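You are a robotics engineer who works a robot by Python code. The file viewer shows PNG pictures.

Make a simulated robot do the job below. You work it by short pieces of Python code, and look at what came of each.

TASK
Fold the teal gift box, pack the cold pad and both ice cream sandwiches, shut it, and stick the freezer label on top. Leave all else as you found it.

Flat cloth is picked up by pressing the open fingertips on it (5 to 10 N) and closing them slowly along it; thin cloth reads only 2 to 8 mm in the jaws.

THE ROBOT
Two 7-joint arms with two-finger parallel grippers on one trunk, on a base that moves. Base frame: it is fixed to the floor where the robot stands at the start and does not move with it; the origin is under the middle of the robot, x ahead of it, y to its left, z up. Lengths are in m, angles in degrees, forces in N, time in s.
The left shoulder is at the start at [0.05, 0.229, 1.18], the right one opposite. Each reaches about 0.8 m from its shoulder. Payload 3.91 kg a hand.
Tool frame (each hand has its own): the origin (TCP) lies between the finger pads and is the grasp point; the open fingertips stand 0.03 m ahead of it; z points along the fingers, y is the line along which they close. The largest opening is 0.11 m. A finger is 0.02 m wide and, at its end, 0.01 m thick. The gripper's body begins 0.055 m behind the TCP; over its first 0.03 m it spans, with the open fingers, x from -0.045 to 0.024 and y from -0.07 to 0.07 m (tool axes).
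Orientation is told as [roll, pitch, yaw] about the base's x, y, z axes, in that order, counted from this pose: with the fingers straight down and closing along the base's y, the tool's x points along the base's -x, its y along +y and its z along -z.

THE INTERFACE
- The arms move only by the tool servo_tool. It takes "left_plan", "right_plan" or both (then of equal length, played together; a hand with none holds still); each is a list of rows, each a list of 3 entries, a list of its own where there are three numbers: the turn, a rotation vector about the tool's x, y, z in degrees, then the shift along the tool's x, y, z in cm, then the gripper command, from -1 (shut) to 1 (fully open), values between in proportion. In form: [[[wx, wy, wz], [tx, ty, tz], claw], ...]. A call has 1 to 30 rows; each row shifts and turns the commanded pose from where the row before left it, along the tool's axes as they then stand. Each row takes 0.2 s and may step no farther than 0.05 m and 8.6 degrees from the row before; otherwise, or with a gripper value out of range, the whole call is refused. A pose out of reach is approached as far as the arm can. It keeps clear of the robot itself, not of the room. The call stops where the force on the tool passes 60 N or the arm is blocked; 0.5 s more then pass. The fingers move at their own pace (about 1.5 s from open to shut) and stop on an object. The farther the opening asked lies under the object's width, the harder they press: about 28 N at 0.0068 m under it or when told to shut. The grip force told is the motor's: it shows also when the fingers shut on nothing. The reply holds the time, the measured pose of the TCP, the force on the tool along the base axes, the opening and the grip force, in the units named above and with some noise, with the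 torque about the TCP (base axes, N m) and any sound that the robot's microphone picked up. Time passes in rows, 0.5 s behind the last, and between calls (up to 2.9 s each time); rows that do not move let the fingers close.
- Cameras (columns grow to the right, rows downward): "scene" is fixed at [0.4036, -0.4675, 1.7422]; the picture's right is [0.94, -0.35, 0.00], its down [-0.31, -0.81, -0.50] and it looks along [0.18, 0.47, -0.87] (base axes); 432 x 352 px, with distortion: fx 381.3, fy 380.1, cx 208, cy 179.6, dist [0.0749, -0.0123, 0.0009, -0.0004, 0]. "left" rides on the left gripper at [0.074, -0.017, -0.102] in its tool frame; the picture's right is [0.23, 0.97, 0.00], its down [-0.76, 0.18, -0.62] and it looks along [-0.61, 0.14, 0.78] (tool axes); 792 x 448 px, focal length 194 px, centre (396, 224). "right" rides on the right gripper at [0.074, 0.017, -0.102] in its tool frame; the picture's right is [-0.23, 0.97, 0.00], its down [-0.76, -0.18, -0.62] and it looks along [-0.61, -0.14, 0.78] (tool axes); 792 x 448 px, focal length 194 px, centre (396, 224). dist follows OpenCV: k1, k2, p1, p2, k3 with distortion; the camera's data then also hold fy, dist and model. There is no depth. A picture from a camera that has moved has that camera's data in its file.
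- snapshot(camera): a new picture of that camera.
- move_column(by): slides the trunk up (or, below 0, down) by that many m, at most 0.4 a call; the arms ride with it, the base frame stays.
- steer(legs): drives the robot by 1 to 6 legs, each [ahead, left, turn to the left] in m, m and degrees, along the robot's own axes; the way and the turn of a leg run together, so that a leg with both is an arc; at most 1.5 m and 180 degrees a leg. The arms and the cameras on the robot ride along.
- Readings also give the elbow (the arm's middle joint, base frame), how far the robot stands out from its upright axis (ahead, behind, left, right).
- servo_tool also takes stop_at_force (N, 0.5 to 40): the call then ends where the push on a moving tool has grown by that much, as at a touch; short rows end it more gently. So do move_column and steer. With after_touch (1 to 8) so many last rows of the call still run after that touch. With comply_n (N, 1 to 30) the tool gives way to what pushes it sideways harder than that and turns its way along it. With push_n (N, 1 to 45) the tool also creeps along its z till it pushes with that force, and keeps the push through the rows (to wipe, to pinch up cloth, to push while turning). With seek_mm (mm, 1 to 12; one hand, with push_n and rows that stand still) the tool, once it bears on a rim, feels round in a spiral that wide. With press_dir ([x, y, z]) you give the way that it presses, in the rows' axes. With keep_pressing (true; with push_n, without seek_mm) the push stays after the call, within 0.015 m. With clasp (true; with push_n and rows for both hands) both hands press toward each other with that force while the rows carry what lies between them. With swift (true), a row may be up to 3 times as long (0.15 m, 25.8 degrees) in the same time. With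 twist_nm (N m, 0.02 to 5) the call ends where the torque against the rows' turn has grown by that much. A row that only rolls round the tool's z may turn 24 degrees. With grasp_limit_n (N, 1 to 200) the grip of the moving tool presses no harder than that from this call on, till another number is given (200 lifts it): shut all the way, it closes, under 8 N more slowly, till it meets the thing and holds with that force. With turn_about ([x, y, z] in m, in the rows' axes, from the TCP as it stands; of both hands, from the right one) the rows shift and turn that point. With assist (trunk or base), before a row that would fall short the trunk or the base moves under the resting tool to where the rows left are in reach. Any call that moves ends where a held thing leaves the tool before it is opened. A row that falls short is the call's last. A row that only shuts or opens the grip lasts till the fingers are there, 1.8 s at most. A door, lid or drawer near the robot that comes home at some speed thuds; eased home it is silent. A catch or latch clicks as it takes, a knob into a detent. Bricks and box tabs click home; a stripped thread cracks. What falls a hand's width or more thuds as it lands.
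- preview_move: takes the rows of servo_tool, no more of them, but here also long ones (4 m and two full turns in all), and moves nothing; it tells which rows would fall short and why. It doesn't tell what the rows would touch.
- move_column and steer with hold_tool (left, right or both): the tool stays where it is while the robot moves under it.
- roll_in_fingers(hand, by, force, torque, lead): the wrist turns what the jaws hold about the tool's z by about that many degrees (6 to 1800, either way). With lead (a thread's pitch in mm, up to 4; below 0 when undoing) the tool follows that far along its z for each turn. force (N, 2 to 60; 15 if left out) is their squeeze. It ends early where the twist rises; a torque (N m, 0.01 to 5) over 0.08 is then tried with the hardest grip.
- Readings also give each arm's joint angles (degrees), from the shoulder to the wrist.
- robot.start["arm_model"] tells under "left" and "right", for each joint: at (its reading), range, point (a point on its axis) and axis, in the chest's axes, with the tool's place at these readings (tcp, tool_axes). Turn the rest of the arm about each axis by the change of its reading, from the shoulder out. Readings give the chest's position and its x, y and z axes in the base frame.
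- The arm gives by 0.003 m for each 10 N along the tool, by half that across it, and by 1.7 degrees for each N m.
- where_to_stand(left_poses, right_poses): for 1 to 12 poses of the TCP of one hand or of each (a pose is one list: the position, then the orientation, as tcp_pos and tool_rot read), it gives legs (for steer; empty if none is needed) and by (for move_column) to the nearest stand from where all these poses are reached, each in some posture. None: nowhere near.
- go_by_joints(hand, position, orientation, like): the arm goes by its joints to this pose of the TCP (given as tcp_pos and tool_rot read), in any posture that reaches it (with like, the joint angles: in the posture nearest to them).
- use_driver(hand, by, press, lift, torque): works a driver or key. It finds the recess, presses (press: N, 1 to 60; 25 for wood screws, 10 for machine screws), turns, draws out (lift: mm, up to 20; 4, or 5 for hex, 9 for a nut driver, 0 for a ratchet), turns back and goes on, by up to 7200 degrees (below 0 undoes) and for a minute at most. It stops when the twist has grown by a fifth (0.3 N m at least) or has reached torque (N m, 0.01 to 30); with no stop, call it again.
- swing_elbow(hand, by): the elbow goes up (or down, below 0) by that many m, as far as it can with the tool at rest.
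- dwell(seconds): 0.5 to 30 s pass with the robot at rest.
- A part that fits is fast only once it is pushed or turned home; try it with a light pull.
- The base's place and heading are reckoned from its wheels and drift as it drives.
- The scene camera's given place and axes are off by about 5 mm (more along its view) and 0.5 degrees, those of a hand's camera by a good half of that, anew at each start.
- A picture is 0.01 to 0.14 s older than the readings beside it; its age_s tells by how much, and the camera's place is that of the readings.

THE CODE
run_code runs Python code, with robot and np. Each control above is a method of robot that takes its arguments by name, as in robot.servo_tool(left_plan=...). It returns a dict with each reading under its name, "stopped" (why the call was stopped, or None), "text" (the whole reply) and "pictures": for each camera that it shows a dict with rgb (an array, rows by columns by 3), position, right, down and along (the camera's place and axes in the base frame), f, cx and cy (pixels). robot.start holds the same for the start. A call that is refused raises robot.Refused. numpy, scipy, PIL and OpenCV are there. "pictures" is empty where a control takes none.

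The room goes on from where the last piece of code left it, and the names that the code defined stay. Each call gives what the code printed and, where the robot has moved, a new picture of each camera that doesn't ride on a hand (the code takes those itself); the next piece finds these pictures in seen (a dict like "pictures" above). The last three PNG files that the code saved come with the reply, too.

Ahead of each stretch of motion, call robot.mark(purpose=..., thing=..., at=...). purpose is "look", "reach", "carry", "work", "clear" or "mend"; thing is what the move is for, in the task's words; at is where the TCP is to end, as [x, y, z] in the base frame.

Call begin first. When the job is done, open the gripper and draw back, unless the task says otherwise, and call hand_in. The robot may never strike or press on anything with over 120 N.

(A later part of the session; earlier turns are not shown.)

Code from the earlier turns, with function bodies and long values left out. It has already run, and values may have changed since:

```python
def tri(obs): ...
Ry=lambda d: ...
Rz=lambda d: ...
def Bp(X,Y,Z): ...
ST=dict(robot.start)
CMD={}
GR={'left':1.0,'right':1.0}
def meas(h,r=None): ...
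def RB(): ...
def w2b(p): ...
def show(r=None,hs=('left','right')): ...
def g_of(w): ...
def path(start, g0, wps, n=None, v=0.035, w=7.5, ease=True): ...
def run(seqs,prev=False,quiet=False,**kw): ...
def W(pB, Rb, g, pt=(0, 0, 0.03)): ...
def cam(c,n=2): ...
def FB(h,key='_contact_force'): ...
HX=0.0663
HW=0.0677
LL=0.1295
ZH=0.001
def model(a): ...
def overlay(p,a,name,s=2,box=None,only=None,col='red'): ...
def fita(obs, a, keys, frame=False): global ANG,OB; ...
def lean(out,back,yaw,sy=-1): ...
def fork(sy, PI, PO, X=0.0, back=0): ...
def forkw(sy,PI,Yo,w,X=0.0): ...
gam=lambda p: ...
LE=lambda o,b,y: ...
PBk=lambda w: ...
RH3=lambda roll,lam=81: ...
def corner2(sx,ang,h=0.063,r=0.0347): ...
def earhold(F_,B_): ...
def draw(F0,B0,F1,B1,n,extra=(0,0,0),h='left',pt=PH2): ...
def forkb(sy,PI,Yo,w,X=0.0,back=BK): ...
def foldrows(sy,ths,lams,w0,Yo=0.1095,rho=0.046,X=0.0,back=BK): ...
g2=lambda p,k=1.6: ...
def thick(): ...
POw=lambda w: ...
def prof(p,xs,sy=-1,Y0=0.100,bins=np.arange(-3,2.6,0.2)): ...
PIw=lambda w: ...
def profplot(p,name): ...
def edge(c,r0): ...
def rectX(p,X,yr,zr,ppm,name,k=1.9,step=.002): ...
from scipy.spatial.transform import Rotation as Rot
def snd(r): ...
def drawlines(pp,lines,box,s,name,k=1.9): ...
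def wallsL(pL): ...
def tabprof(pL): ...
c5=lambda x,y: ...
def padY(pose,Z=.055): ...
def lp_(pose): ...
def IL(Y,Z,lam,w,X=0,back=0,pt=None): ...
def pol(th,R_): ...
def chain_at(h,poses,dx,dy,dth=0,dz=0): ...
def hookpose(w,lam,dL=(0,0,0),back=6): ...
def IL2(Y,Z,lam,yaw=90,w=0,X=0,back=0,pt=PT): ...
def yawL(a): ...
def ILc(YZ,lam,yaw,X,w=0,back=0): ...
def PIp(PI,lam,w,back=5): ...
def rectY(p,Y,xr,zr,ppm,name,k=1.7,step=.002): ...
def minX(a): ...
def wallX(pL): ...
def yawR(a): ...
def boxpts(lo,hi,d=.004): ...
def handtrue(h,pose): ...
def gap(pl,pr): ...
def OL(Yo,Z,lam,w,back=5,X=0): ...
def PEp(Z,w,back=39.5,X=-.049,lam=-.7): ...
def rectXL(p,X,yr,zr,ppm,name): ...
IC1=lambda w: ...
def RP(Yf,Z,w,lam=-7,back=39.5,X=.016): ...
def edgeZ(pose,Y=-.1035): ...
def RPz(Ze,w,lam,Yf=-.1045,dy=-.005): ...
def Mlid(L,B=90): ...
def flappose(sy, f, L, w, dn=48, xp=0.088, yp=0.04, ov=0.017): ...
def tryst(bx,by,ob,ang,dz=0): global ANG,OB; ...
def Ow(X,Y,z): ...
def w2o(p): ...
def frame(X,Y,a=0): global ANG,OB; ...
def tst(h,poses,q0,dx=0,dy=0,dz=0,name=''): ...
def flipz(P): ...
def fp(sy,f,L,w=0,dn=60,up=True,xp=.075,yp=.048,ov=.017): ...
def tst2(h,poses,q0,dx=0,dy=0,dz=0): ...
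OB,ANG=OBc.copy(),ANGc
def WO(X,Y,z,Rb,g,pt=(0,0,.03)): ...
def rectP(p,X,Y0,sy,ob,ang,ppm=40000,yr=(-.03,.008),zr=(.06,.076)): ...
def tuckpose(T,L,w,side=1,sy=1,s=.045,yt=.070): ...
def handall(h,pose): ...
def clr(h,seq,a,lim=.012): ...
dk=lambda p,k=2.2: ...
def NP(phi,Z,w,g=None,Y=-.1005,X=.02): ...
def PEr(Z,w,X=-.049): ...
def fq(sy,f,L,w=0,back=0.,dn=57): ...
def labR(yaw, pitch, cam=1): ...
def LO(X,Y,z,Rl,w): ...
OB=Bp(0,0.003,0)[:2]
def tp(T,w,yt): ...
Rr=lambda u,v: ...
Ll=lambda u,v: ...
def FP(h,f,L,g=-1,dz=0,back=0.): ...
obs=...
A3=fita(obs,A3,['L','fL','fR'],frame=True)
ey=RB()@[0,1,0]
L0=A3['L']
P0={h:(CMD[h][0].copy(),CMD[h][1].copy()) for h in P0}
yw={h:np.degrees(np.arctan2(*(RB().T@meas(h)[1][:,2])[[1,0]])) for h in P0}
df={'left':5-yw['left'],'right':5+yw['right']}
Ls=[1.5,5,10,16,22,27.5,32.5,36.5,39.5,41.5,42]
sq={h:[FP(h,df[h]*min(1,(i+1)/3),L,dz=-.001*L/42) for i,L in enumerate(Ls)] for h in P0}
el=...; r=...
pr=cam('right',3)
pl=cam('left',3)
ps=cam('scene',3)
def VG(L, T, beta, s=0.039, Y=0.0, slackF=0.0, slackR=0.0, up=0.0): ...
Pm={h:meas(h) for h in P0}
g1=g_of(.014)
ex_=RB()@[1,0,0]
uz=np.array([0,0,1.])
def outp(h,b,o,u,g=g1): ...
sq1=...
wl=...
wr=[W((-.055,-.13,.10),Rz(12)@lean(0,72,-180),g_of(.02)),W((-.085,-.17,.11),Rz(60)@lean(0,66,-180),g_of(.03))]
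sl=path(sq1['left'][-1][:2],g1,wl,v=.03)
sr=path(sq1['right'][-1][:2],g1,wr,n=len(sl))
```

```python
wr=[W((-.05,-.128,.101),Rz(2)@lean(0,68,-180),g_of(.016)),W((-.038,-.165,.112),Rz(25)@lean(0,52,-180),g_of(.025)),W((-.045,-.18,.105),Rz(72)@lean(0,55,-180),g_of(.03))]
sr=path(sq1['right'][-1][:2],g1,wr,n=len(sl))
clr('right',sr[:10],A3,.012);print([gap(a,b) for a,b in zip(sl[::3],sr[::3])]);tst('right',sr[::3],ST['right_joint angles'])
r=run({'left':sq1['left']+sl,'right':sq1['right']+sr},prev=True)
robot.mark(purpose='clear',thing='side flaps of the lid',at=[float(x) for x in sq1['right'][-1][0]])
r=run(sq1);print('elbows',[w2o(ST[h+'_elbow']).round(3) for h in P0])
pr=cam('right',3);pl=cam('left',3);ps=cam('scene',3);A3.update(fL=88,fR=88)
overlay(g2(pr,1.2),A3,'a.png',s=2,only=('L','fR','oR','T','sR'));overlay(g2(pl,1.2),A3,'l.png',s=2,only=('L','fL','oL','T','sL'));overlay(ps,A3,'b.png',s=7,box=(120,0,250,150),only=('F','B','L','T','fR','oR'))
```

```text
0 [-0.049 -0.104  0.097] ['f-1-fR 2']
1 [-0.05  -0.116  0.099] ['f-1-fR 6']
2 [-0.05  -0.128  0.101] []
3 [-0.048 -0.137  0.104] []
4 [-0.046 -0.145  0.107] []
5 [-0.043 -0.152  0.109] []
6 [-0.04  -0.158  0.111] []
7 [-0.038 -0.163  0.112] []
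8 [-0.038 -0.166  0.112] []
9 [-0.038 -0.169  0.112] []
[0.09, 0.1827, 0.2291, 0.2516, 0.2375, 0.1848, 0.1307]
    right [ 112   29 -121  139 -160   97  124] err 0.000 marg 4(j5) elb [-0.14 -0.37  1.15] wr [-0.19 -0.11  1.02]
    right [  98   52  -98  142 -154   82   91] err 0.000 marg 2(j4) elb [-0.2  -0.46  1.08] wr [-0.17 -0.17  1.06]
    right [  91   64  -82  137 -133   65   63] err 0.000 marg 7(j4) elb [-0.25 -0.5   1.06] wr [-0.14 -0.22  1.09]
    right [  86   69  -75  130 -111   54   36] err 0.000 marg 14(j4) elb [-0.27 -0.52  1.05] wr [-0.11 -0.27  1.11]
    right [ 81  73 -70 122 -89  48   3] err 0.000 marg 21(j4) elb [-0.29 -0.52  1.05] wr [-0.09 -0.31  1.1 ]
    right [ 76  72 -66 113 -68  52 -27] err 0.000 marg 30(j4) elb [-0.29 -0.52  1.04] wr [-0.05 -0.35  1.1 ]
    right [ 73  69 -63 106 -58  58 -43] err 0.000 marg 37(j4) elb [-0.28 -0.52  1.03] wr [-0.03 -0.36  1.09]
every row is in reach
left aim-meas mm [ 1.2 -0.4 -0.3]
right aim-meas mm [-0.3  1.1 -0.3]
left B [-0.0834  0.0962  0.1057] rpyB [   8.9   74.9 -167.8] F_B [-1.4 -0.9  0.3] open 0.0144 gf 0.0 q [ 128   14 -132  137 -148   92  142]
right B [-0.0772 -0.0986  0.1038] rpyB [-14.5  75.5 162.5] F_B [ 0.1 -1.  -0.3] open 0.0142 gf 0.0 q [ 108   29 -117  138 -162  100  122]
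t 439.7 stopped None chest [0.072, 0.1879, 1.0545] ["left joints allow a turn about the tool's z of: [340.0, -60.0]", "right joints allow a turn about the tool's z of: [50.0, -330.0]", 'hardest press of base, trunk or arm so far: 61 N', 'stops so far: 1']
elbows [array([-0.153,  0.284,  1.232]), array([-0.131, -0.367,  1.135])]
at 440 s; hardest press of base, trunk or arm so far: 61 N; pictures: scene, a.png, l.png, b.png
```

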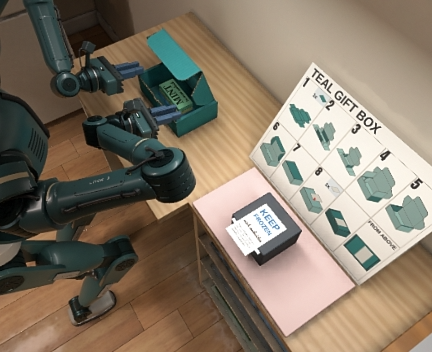

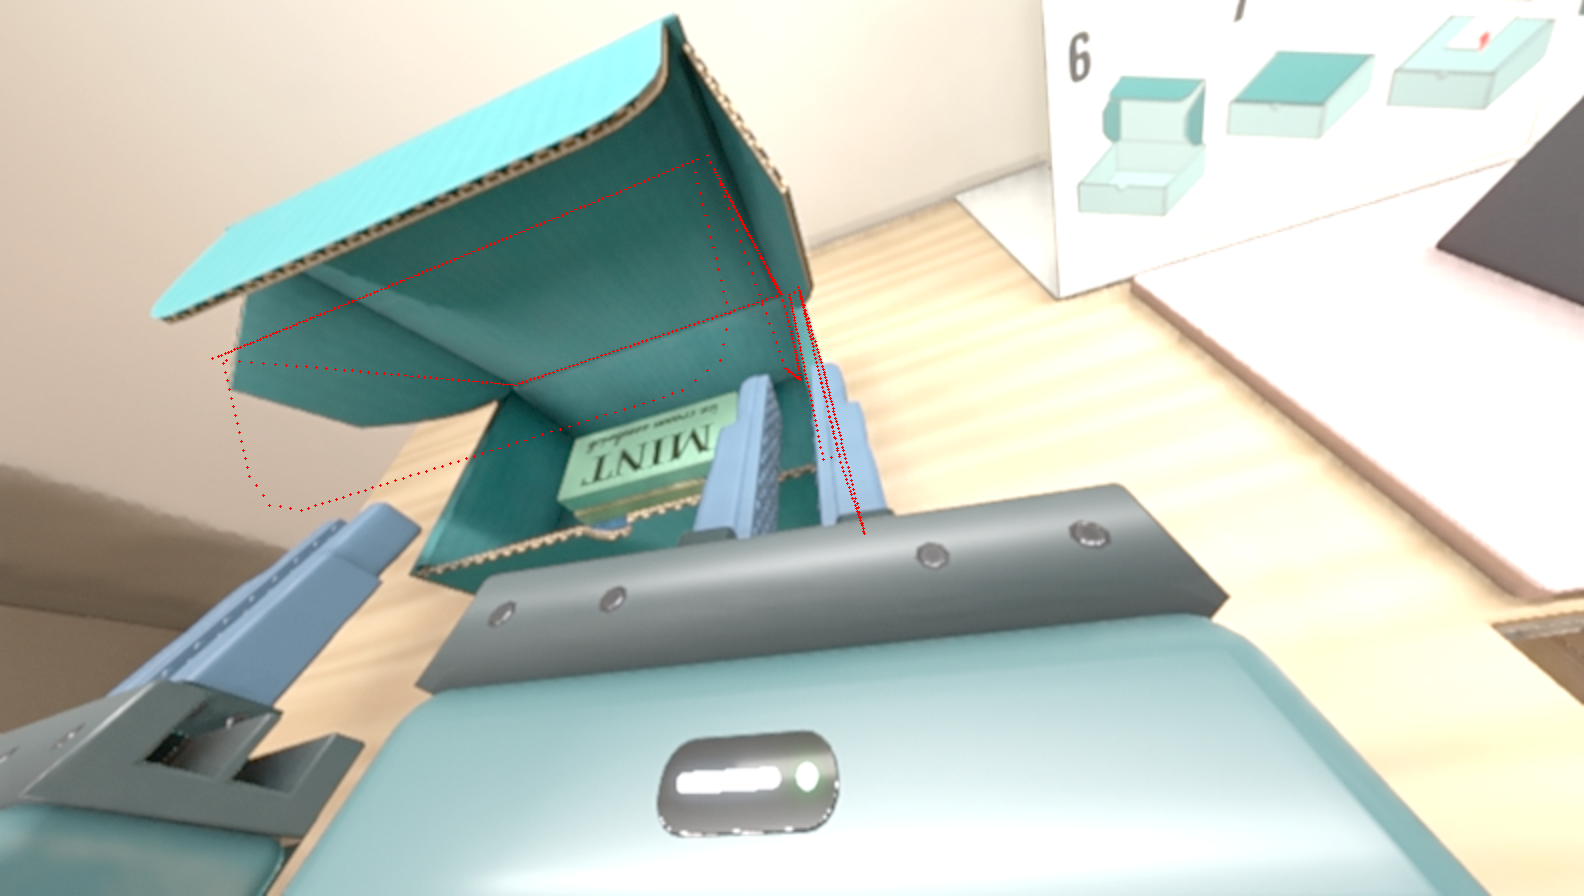

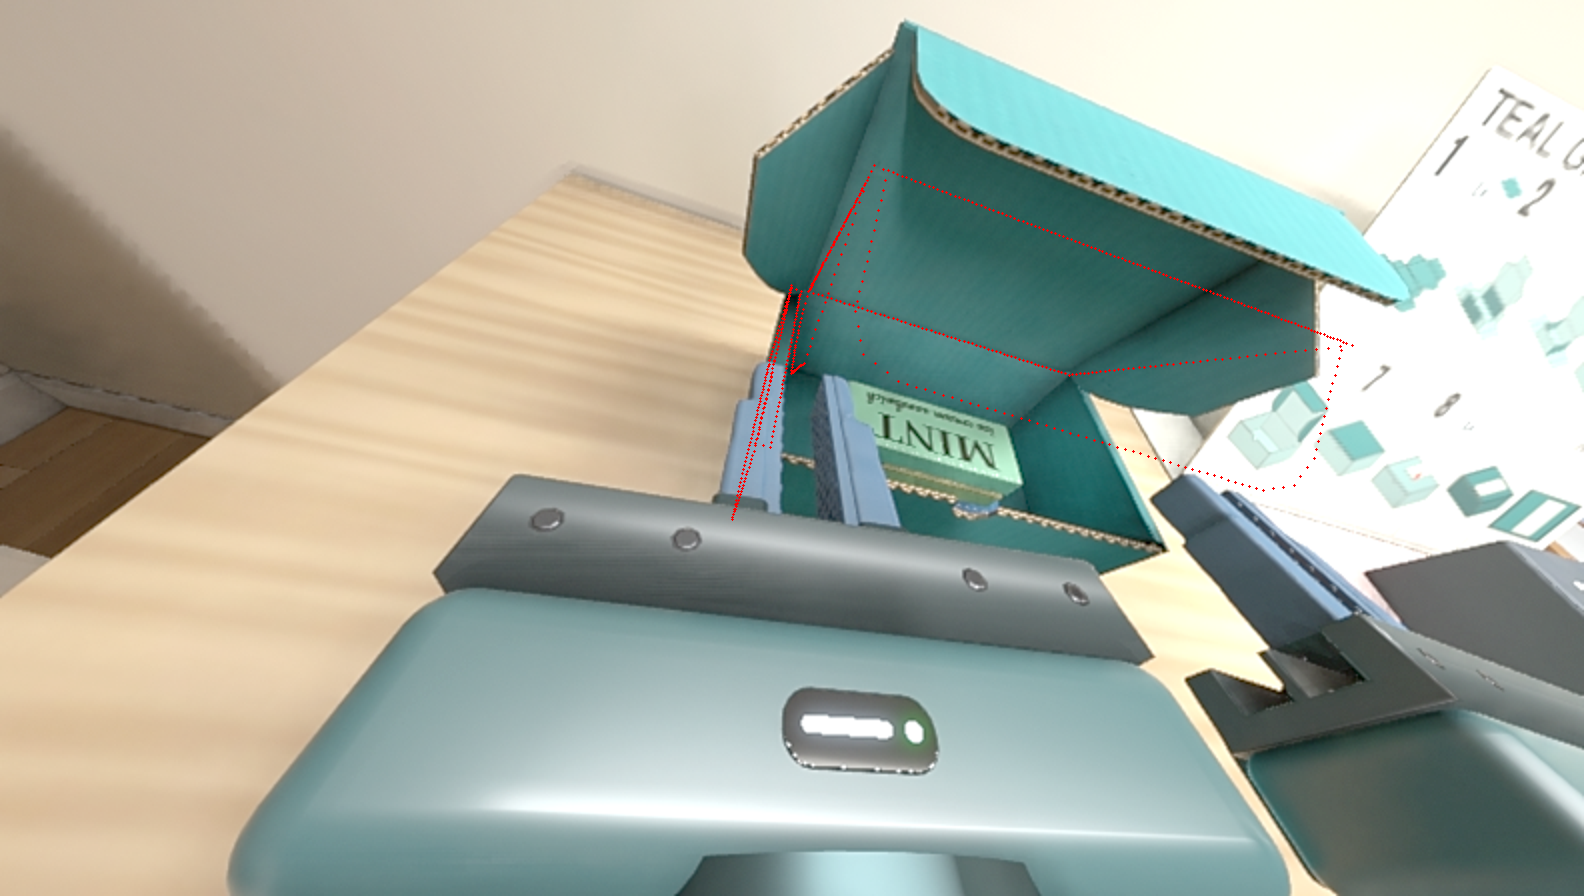

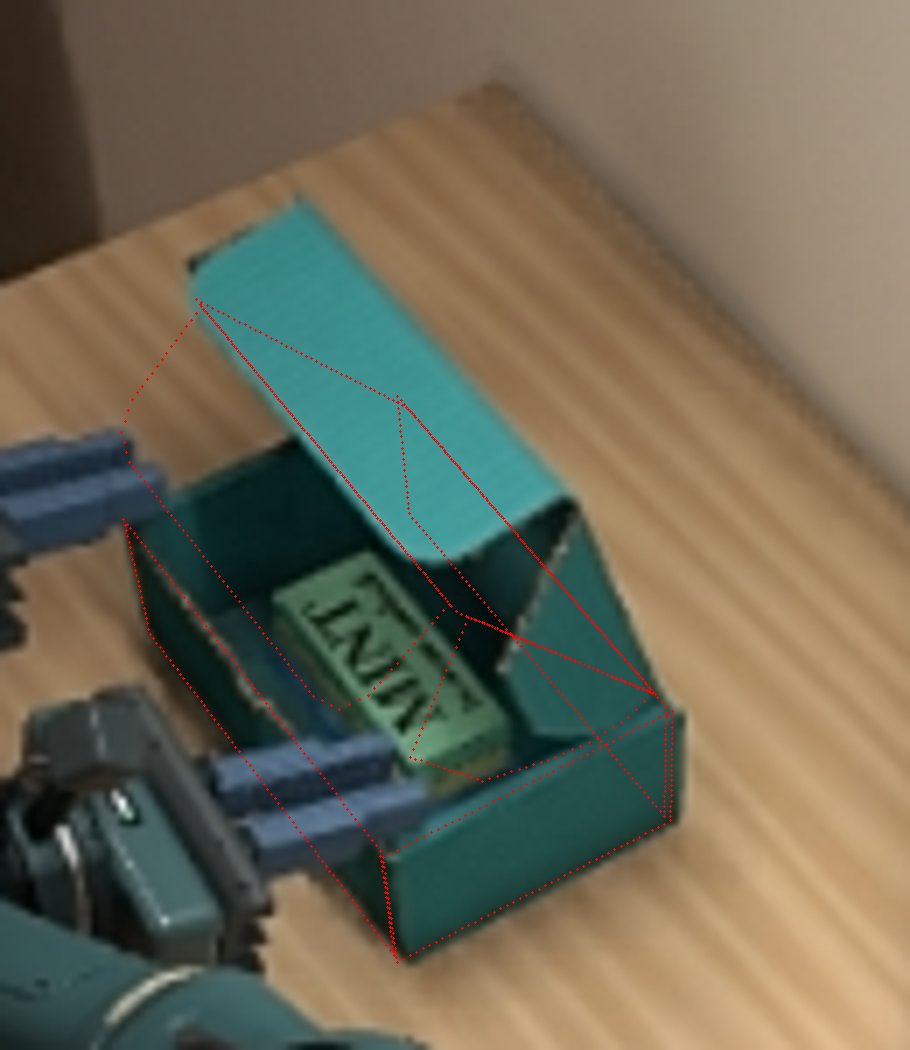

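```python
print(FB('left','_torque'),FB('right','_torque'))
h2=lambda u,v:(u/2,v/2)
obs=[(pr,'L',1,*h2(677,16)),(pr,'L',2,*h2(228,229)),(pr,'fR',5,*h2(787,190)),(pr,'fR',4,*h2(812,290)),(pr,'fL',5,*h2(233,386)),(pr,'fL',4,*h2(362,427)),(pr,'F',2,*h2(417,573)),(pr,'T',4,*h2(168,320)),(pr,'L',3,*h2(512,386)),
     (pl,'L',2,*h2(904,21)),(pl,'L',1,*h2(1343,212)),(pl,'fL',5,*h2(755,157)),(pl,'fL',4,*h2(745,254)),(pl,'fR',5,*h2(1318,372)),(pl,'fR',4,*h2(1190,416)),(pl,'F',1,*h2(1161,548)),(pl,'T',3,*h2(1392,301)),(pl,'L',0,*h2(1072,375))]
A4=fita(obs,dict(A3,L=19,fL=68,fR=68),['L','fL','fR','T'],frame=True);print(A4,OB,ANG)
overlay(g2(pr,1.2),A4,'a.png',s=2,only=('L','fR','fL','oR','T','F'));overlay(g2(pl,1.2),A4,'l.png',s=2,only=('L','fL','fR','oL','T','F'))
```

```text
[-0.03 -0.    0.05] [ 0.03  0.   -0.01]
res px [-2.1 -3.7 -2.8 -1.8 -0.6  0.2 -0.3 -1.7 -3.2  0.5 -1.2 -1.2 -1.  -3.9 -0.8 -2.5  2.8 -3.   1.2  1.7  1.2  1.5  0.6  1.1 -0.5  1.2 -0.8  3.9  1.4  1.   0.7 -1.5 -1.7  0.9 -3.  -3. ] frame [5.7265 1.2255 0.2929]
{'F': 90, 'B': 90, 'L': 18.6, 'fR': 71.8, 'eBR': 88, 'eFR': 88, 'oR': 90, 'sR': 90, 'iR': 90, 'eBL': 90, 'eFL': 90, 'oL': 90, 'sL': 90, 'iL': 90, 'T': 80.8, 'fL': 50.5} [0.5911 0.297 ] 12.70922476222272
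at 440 s; hardest press of base, trunk or arm so far: 61 N; pictures: a.png, l.png
```

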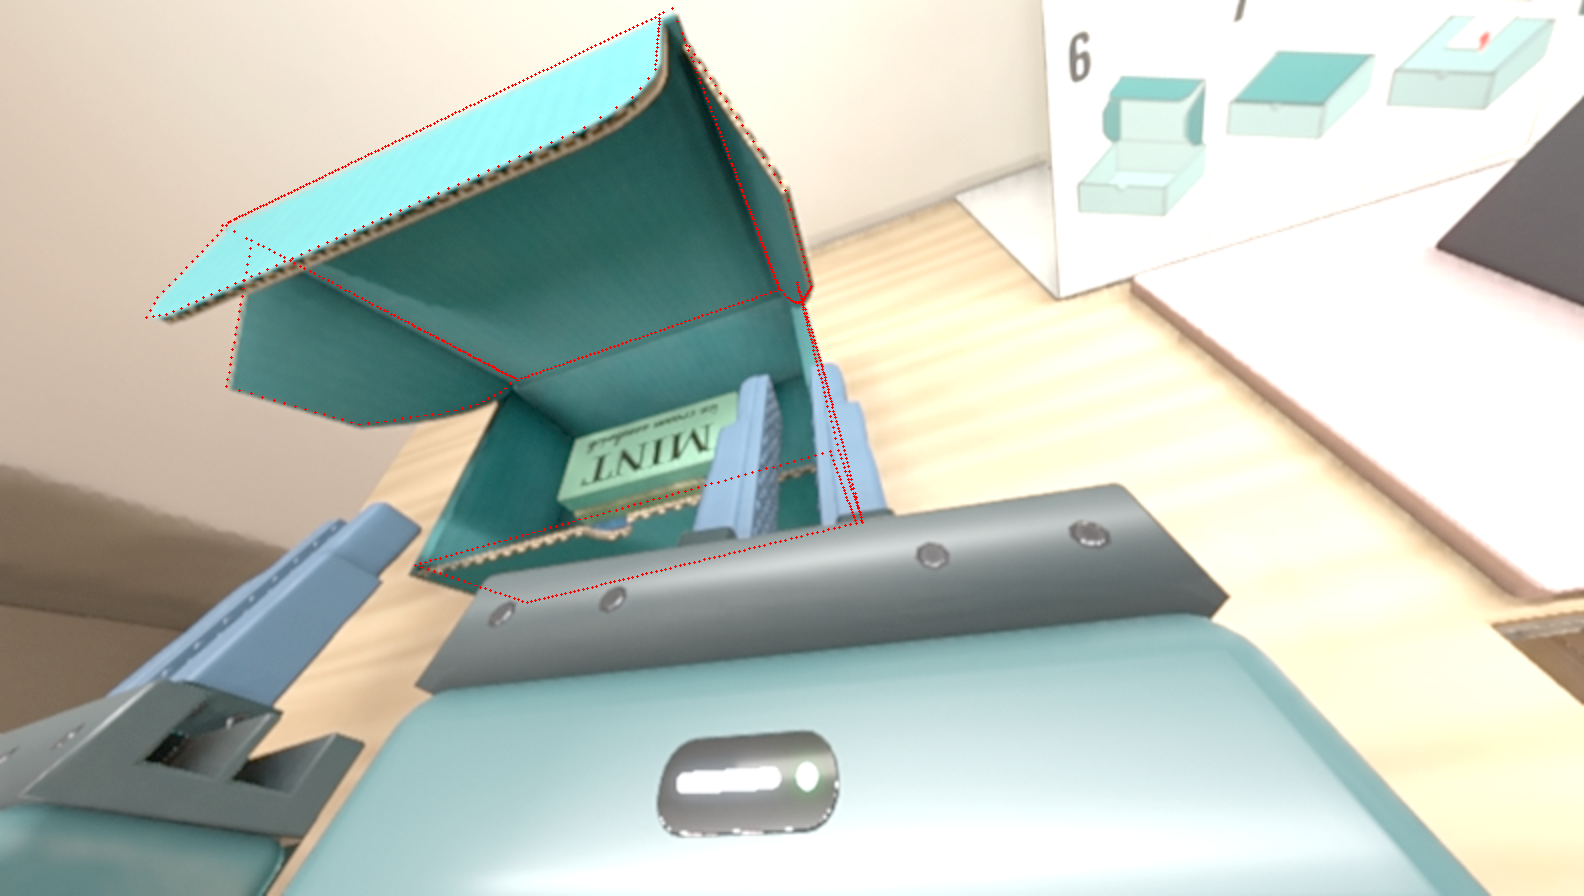

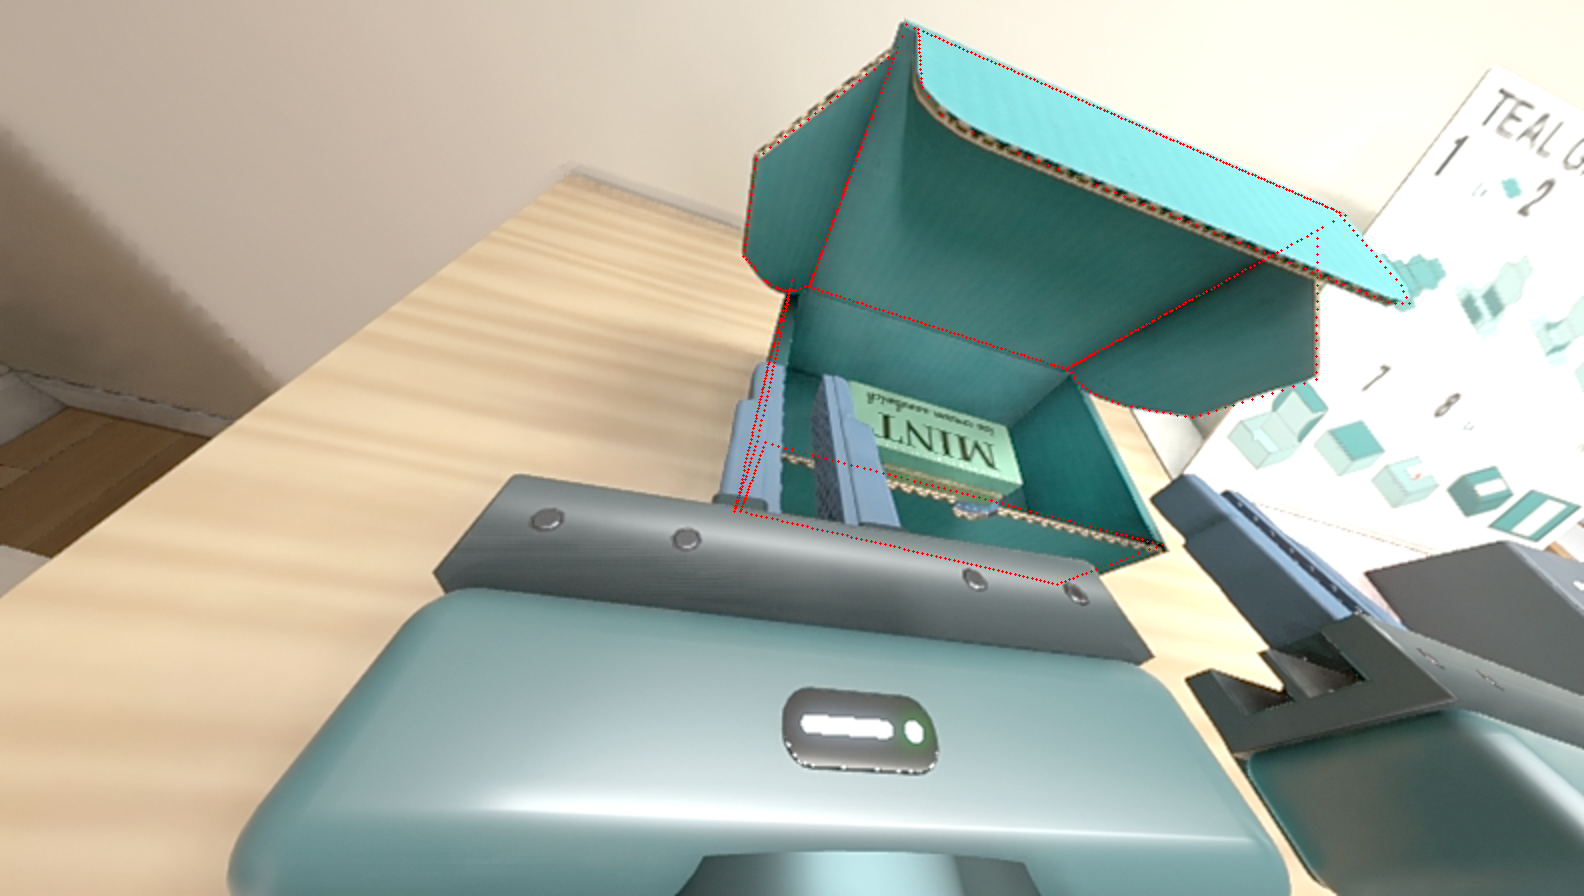

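```python
obs2=obs+[(ps,'oR',0,120+403/7,966/7),(ps,'oR',3,120+679/7,826/7),(ps,'oR',2,120+684/7,714/7),(ps,'F',2,120+127/7,524/7),(ps,'L',1,120+577/7,501/7),(ps,'L',2,120+299/7,197/7),(pr,'oL',1,*h2(411,573)),(pl,'oR',1,*h2(1167,549)),(pr,'oL',2,*h2(503,398)),(pl,'oR',2,*h2(1086,392))]
A4=fita(obs2,A4,['L','fL','fR','T','B','F'],frame=True);print(A4,OB,ANG)
overlay(g2(pr,1.5),A4,'a.png',s=5,box=(190,120,450,310),only=('B','fR','fL','oR','oL','F'));overlay(g2(pl,1.5),A4,'l.png',s=5,box=(345,120,605,310),only=('B','fL','fR','oL','oR','F'));overlay(g2(ps,1.3),A4,'b.png',s=7,box=(120,0,250,150),only=('F','B','L','T','fR','oR'))
```

```text
res px [-1.6 -3.3 -1.9 -1.7 -0.1  0.4 -0.  -1.8 -2.4  0.3 -0.8 -1.5 -1.8 -1.9 -0.4 -2.9  3.1 -3.2  1.3  2.3  0.6  1.7  0.4  1.1 -0.6  0.9 -1.5  3.9  1.   0.8  1.8  0.4 -1.6  0.6 -3.1 -3.1  0.1 -0.8 -0.5 -1.1 -0.9 -0.8  0.6
 -0.9 -0.1 -0.2  0.5 -0.5 -3.4  1.3  3.2  2.8 -0.5 -5.2 -2.1 -7.9] frame [-3.7145 -1.0656  0.0411]
{'F': 91.5, 'B': 86.2, 'L': 22.5, 'fR': 71.7, 'eBR': 88, 'eFR': 88, 'oR': 90, 'sR': 90, 'iR': 90, 'eBL': 90, 'eFL': 90, 'oL': 90, 'sL': 90, 'iL': 90, 'T': 80.4, 'fL': 50.0} [0.5874 0.296 ] 12.75028900620253
at 440 s; hardest press of base, trunk or arm so far: 61 N; pictures: a.png, l.png, b.png
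```

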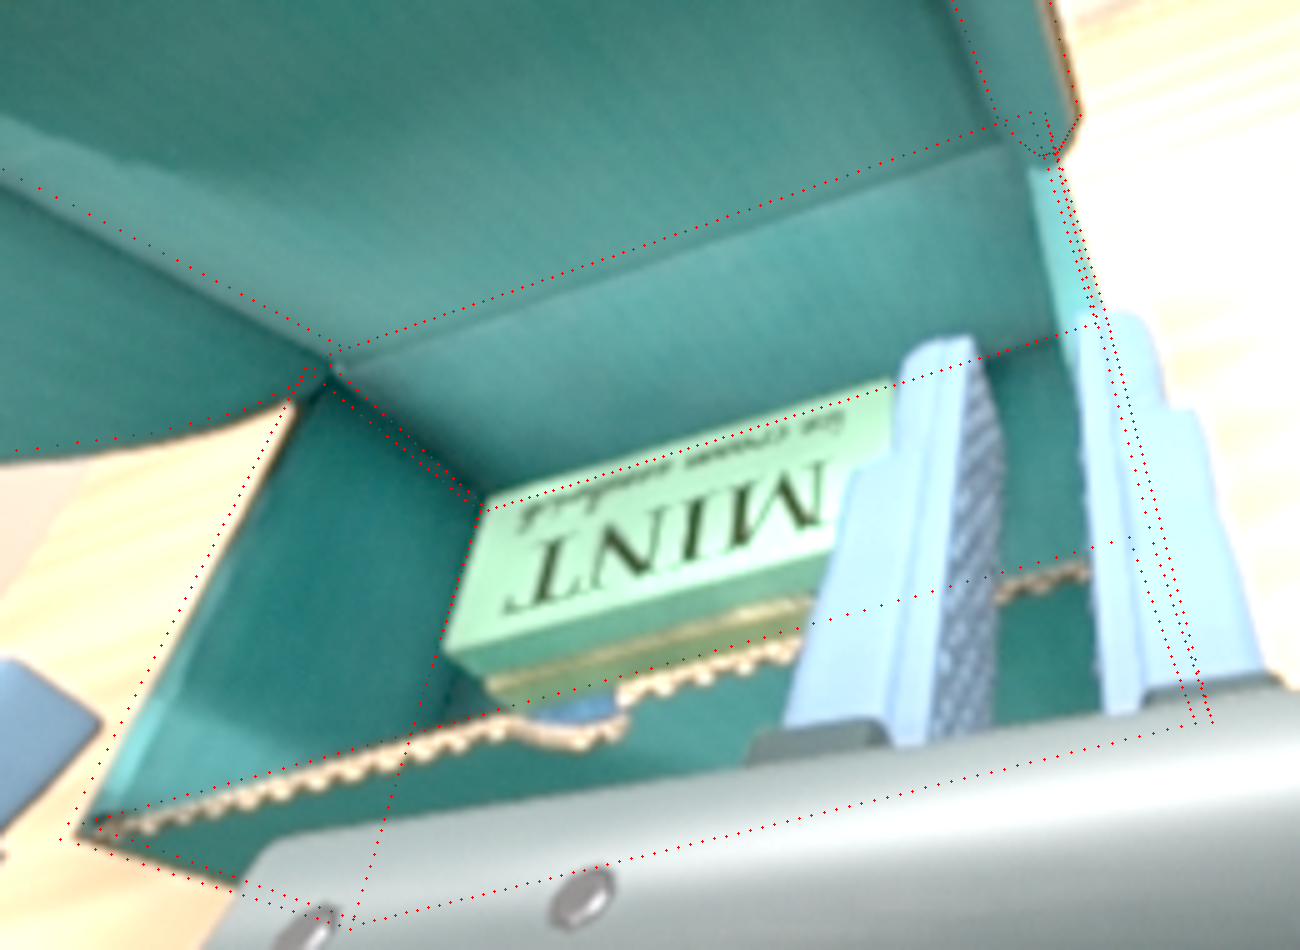

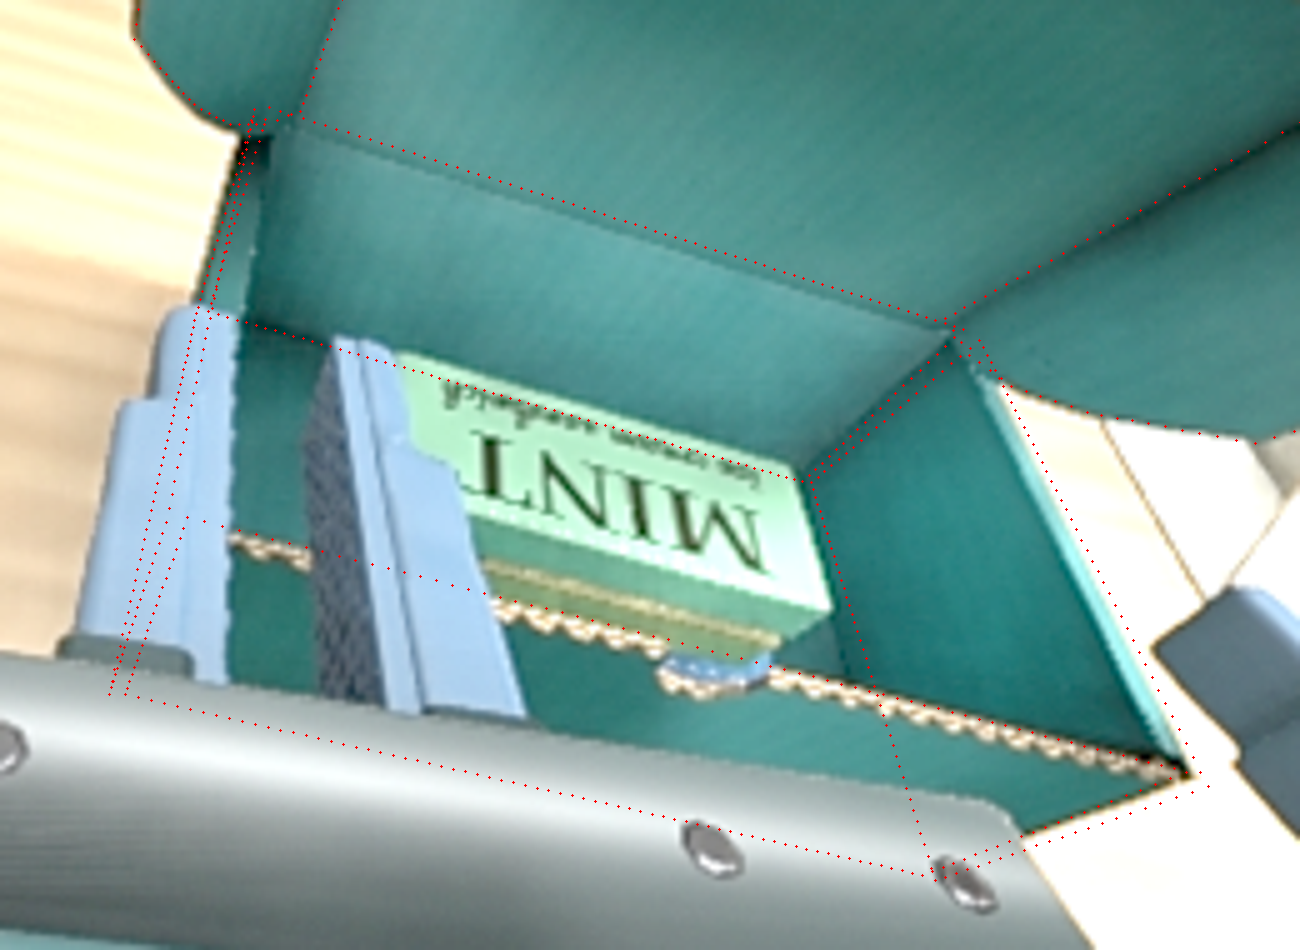

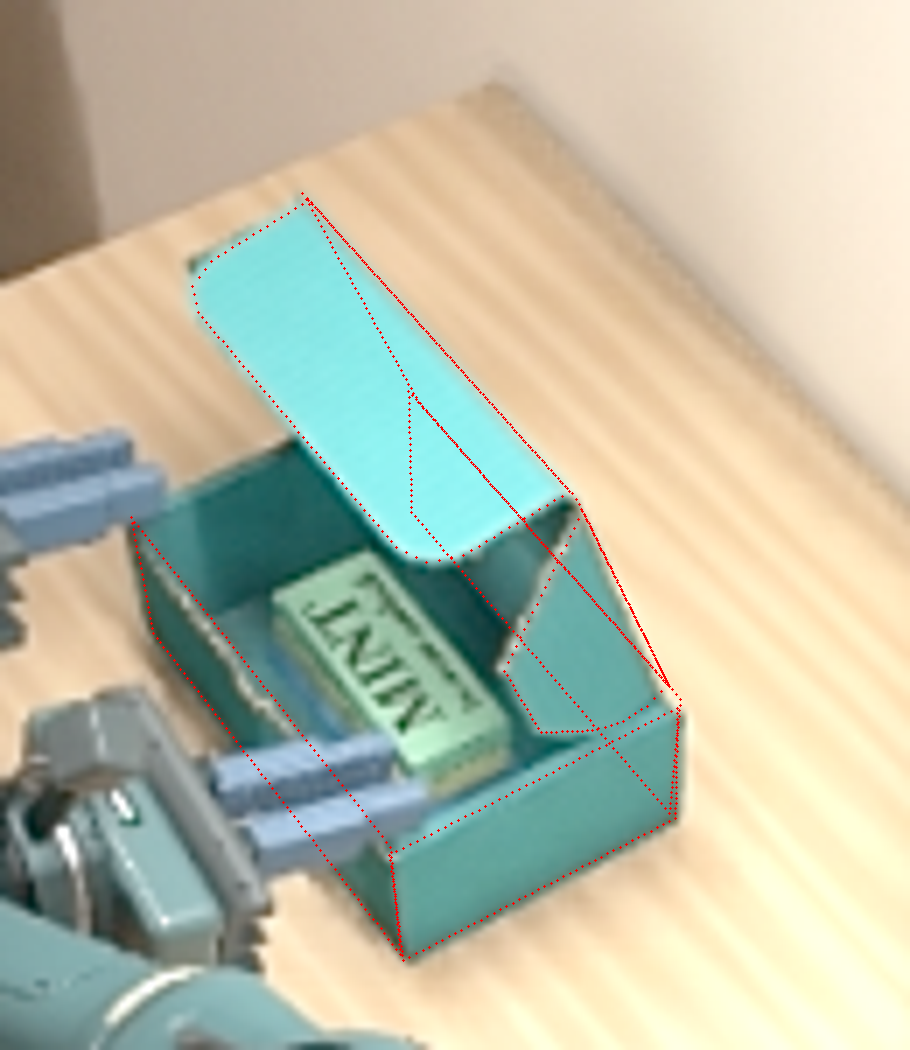

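```python
A4.update(B=90,F=90)
tr=[(pr,'F',2,*h2(419,574)),(pr,'oL',1,*h2(411,573)),(pl,'F',1,*h2(1159,549)),(pl,'oR',1,*h2(1167,549)),(pr,'L',3,*h2(512,388)),(pl,'L',0,*h2(1072,377)),(pr,'L',0,*h2(781,300)),(pl,'L',3,*h2(806,294)),
    (ps,'oR',0,120+401/7,963/7),(ps,'oR',3,120+673/7,823/7),(ps,'oR',2,120+678/7,714/7),(ps,'F',2,120+129/7,524/7)]
A4=fita(tr,A4,[],frame=True);print(OB,ANG)
A4=fita([o for o in obs if o[1] in('L','T','fL','fR') and not(o[1]=='L' and o[2] in(0,3))],dict(A4,L=18),['L','fL','fR','T']);print(A4)
for k,i,a,b in(('L',1,(677,16),(1343,212)),('L',2,(228,229),(904,21)),('fR',5,(787,190),(1318,372)),('fR',4,(812,290),(1190,416)),('fL',5,(233,386),(755,157)),('fL',4,(362,427),(745,254))):
    X,e=tri([(pr,*h2(*a)),(pl,*h2(*b))]);print(k,i,w2b(X).round(4),model(A4)[k][i].round(4),e)
```

```text
res px [-3.4 -1.2 -3.   0.8  3.1  0.3  2.6  1.5  1.9 -2.3 -2.6 -2.9 -0.6 -4.2  1.2 -2.2  0.8 -0.5  0.7 -1.   0.3 -1.1 -0.  -0.7] frame [0.9205 0.3309 0.2397]
[0.5883 0.2963] 12.99002126783336
res px [-2.7 -5.1 -5.5 -1.9 -2.2 -0.6 -1.2 -1.1 -6.8  1.6 -3.4  0.5 -1.5 -1.2  1.8  0.6  2.7  1.   1.2  1.  -0.3  2.4  1.5  3.8  2.7  1.6 -1.4  1.8] frame []
{'F': 90, 'B': 90, 'L': 17.7, 'fR': 72.8, 'eBR': 88, 'eFR': 88, 'oR': 90, 'sR': 90, 'iR': 90, 'eBL': 90, 'eFL': 90, 'oL': 90, 'sL': 90, 'iL': 90, 'T': 82.6, 'fL': 51.3}
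L 1 [ 0.0297 -0.0968  0.1907] [ 0.0269 -0.0965  0.1921] [0.0011, 0.0011]
L 2 [0.0295 0.0975 0.1909] [0.0269 0.0965 0.1921] [0.001, 0.001]
fR 5 [-0.0148 -0.1154  0.148 ] [-0.0189 -0.1141  0.1486] [0.0014, 0.0014]
fR 4 [-0.0018 -0.1148  0.1034] [-0.0052 -0.1141  0.1057] [0.0009, 0.0009]
fL 5 [-0.0039  0.1352  0.15  ] [-0.0089  0.1337  0.1518] [0.0005, 0.0005]
fL 4 [0.0081 0.1342 0.1078] [0.0047 0.1337 0.1089] [0.0013, 0.0013]
at 440 s; hardest press of base, trunk or arm so far: 61 N; pictures: none, as the robot has not moved
```

```python
OB=Bp(0.003,0.0003,0)[:2];A4.update(L=18.3,fR=71.5,fL=50,T=82)
def fz(*a,**k):
    p,R,g=fq(*a,**k);return (p+np.array([0,0,-.001]),R,g)
fa={'left':(1,50),'right':(-1,71.5)};sq={}
for h,(sy,f) in fa.items():
    CMD[h]=meas(h)
    s=path(CMD[h],GR[h],[fz(sy,f,18.3,.028,.055),fz(sy,f,18.3,.026,.028),fz(sy,f,18.3,.018,0.0)],n=13,v=.02);sq[h]=s
    clr(h,s,A4,.008)
print([gap(a,b) for a,b in zip(sq['left'][::3],sq['right'][::3])])
run(sq,prev=True);
```

```text
0 [-0.058  0.103  0.106] []
1 [-0.055  0.113  0.119] []
2 [-0.05   0.124  0.133] []
3 [-0.045  0.132  0.143] []
4 [-0.04   0.138  0.149] []
5 [-0.034  0.142  0.152] []
6 [-0.028  0.144  0.152] []
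7 [-0.022  0.143  0.151] []
8 [-0.017  0.141  0.15 ] []
9 [-0.005  0.135  0.138] []
10 [0.006 0.129 0.126] []
11 [0.014 0.125 0.118] []
12 [0.018 0.123 0.114] []
0 [-0.055 -0.102  0.103] []
1 [-0.054 -0.106  0.116] []
2 [-0.052 -0.11   0.129] []
3 [-0.049 -0.113  0.138] []
4 [-0.045 -0.116  0.143] []
5 [-0.04  -0.117  0.146] []
6 [-0.035 -0.118  0.147] []
7 [-0.03  -0.119  0.146] []
8 [-0.02  -0.117  0.139] []
9 [-0.01  -0.114  0.129] []
10 [ 0.    -0.112  0.12 ] []
11 [ 0.008 -0.11   0.114] []
12 [ 0.011 -0.109  0.111] []
[0.0858, 0.1527, 0.1859, 0.182, 0.1645]
every row is in reach
at 440 s; hardest press of base, trunk or arm so far: 61 N; pictures: scene
```

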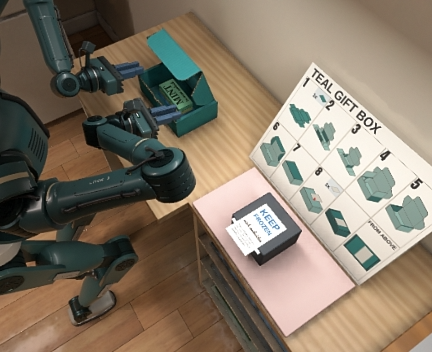

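```python
for h in sq: sq[h].append((sq[h][-1][0],sq[h][-1][1],-1))
robot.mark(purpose='mend',thing='side flaps of the lid (sprang out; pinch them again)',at=[float(x) for x in sq['right'][-1][0]])
r=run(sq);print('elbows',[w2o(ST[h+'_elbow']).round(3) for h in P0],FB('left','_torque'),FB('right','_torque'))
pr=cam('right',3);pl=cam('left',3)
overlay(g2(pr,1.1),A4,'a.png',s=4,box=(230,40,490,280),only=('L','fR','oR','T'));overlay(g2(pl,1.1),A4,'l.png',s=4,box=(320,40,580,280),only=('L','fL','oL','T'))
```

```text
left aim-meas mm [-0.5  0.8  1.7]
right aim-meas mm [ 0.3 -0.3  0.2]
left B [-0.0011  0.1324  0.1319] rpyB [-16.5  46.3 129.3] F_B [-0.4  0.2 -0.2] open 0.0024 gf 28.2 q [ 129   45 -124  115 -107   38   40]
right B [-0.0118 -0.1143  0.1302] rpyB [   8.8   49.7 -155.7] F_B [ 0.  -0.8  0.1] open 0.0023 gf 28.1 q [ 121   42 -114  120 -122   57   70]
t 443.4 stopped None chest [0.0711, 0.1868, 1.0523] ["left joints allow a turn about the tool's z of: [220.0, -140.0]", "right joints allow a turn about the tool's z of: [110.0, -260.0]", 'hardest press of base, trunk or arm so far: 61 N', 'stops so far: 1']
elbows [array([-0.216,  0.432,  1.188]), array([-0.192, -0.431,  1.167])] [-0.21  0.05 -0.1 ] [0.17 0.07 0.01]
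at 443 s; hardest press of base, trunk or arm so far: 61 N; pictures: scene, a.png, l.png
```

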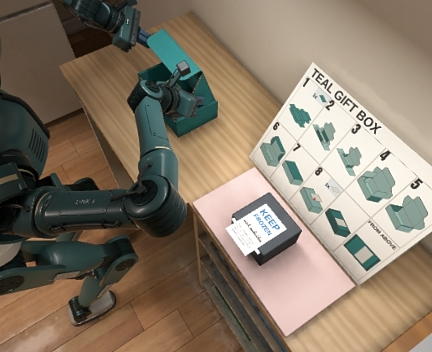

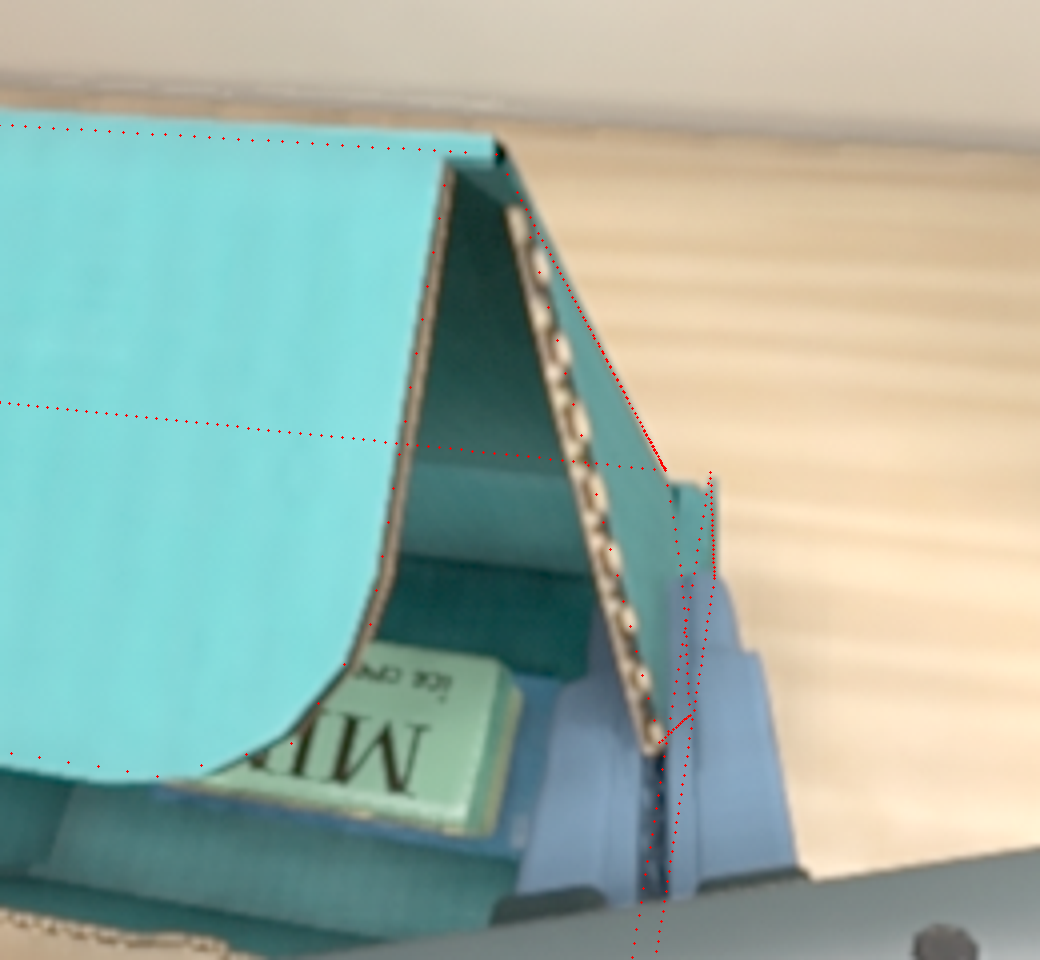

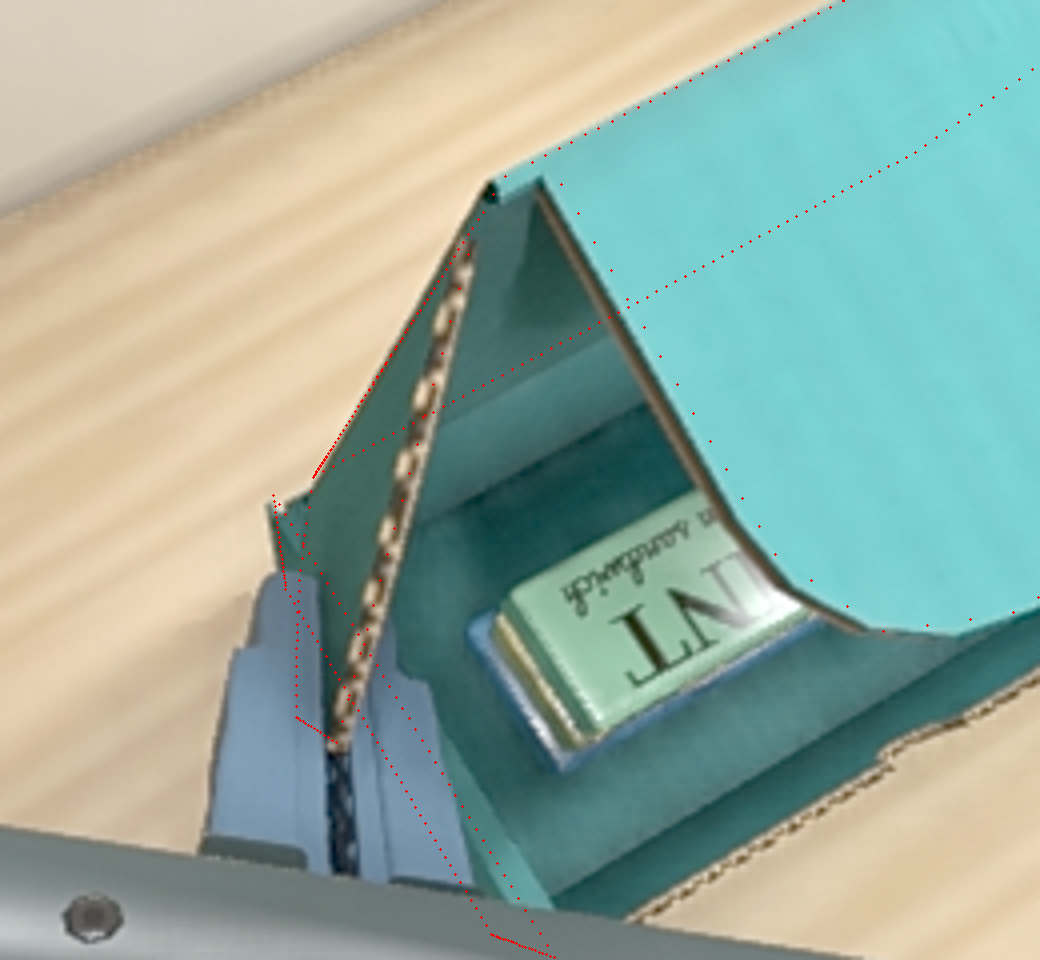

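```python
P0={h:meas(h) for h in('left','right')};L0=18.3
ex=RB()@model(dict(B=90,L=L0))['_L'][:3,0];ey=RB()@[0,1,0];cre=Bp(HX-.0005,0,ZH+HW-.001);hinge=Bp(HX-.0025,0,ZH+HW)
def FP(h,f,L,g=-1,dz=0,back=0.):
    sy=1 if h=='left' else -1;c=cre+sy*.0972*ey;p,R=P0[h]
    Q=Rot.from_rotvec(ex*np.radians(sy*f)).as_matrix();p=c+Q@(p-c);R=Q@R
    Q=Rot.from_rotvec(-ey*np.radians(L-L0)).as_matrix();p=hinge+Q@(p-hinge);R=Q@R
    return (p+np.array([0,0,dz])-R@[0,0,back],R,g)
for h in P0: CMD[h]=P0[h]
u_=[.05,.17,.33,.5,.67,.82,.94,1,1,1,1,1,1,1,1];Ls=[17.8,16.5,15.5,15,15,15.5,17,20,24.5,29.5,34,37.5,40,41.5,42]
sq={h:[FP(h,(95-fa[h][1])*a,L,dz=-.001*max(0,L-18)/24) for a,L in zip(u_,Ls)] for h in P0}
for h in P0: p,R,g=sq[h][-1];print(h,w2b(p),np.degrees(np.arcsin((RB().T@R[:,1])[[0,2]])).round(1))
r=run(sq,prev=True)
if 'every row' in r['text']:
    robot.mark(purpose='mend',thing='lid and side flaps (fold the flaps in and swing the lid down again)',at=[float(x) for x in sq['right'][-1][0]])
    r=run(sq);print('elbows',[w2o(ST[h+'_elbow']).round(3) for h in P0],FB('left','_torque'),FB('right','_torque'))
    OB=Bp(-0.002,0,0)[:2];A5=dict(A4,L=42,fL=93,fR=93)
    pr=cam('right',3);pl=cam('left',3);ps=cam('scene',3)
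    overlay(g2(pr,1.3),A5,'a.png',s=2,only=('L','fR','oR','T','sR'));overlay(g2(pl,1.3),A5,'l.png',s=2,only=('L','fL','oL','T','sL'));overlay(ps,A5,'b.png',s=7,box=(120,0,250,150),only=('F','B','L','T','fR','oR'))
```

```text
left [-0.03    0.0914  0.0913] [3.5 3.6]
right [-0.0319 -0.0914  0.0921] [-3.7 -3.4]
every row is in reach
left aim-meas mm [-0.1 -1.5 -0.3]
right aim-meas mm [-1.2 -0.2 -0.6]
left B [-0.03    0.093   0.0916] rpyB [  12.9   75.  -163.8] F_B [0.2 2.  2.4] open 0.0024 gf 28.4 q [ 117   20 -128  126 -156   88  131]
right B [-0.0307 -0.0912  0.0927] rpyB [-13.   74.7 163.4] F_B [ 1.  -1.   1.7] open 0.0021 gf 28.3 q [ 111   27 -122  127 -161   89  123]
t 446.8 stopped None chest [0.0712, 0.1876, 1.0531] ["left joints allow a turn about the tool's z of: [320.0, -50.0]", "right joints allow a turn about the tool's z of: [50.0, -320.0]", 'hardest press of base, trunk or arm so far: 61 N', 'stops so far: 1']
elbows [array([-0.129,  0.316,  1.179]), array([-0.133, -0.357,  1.144])] [-0.02  0.1   0.03] [-0.01 -0.31 -0.07]
at 447 s; hardest press of base, trunk or arm so far: 61 N; pictures: scene, a.png, l.png, b.png
```

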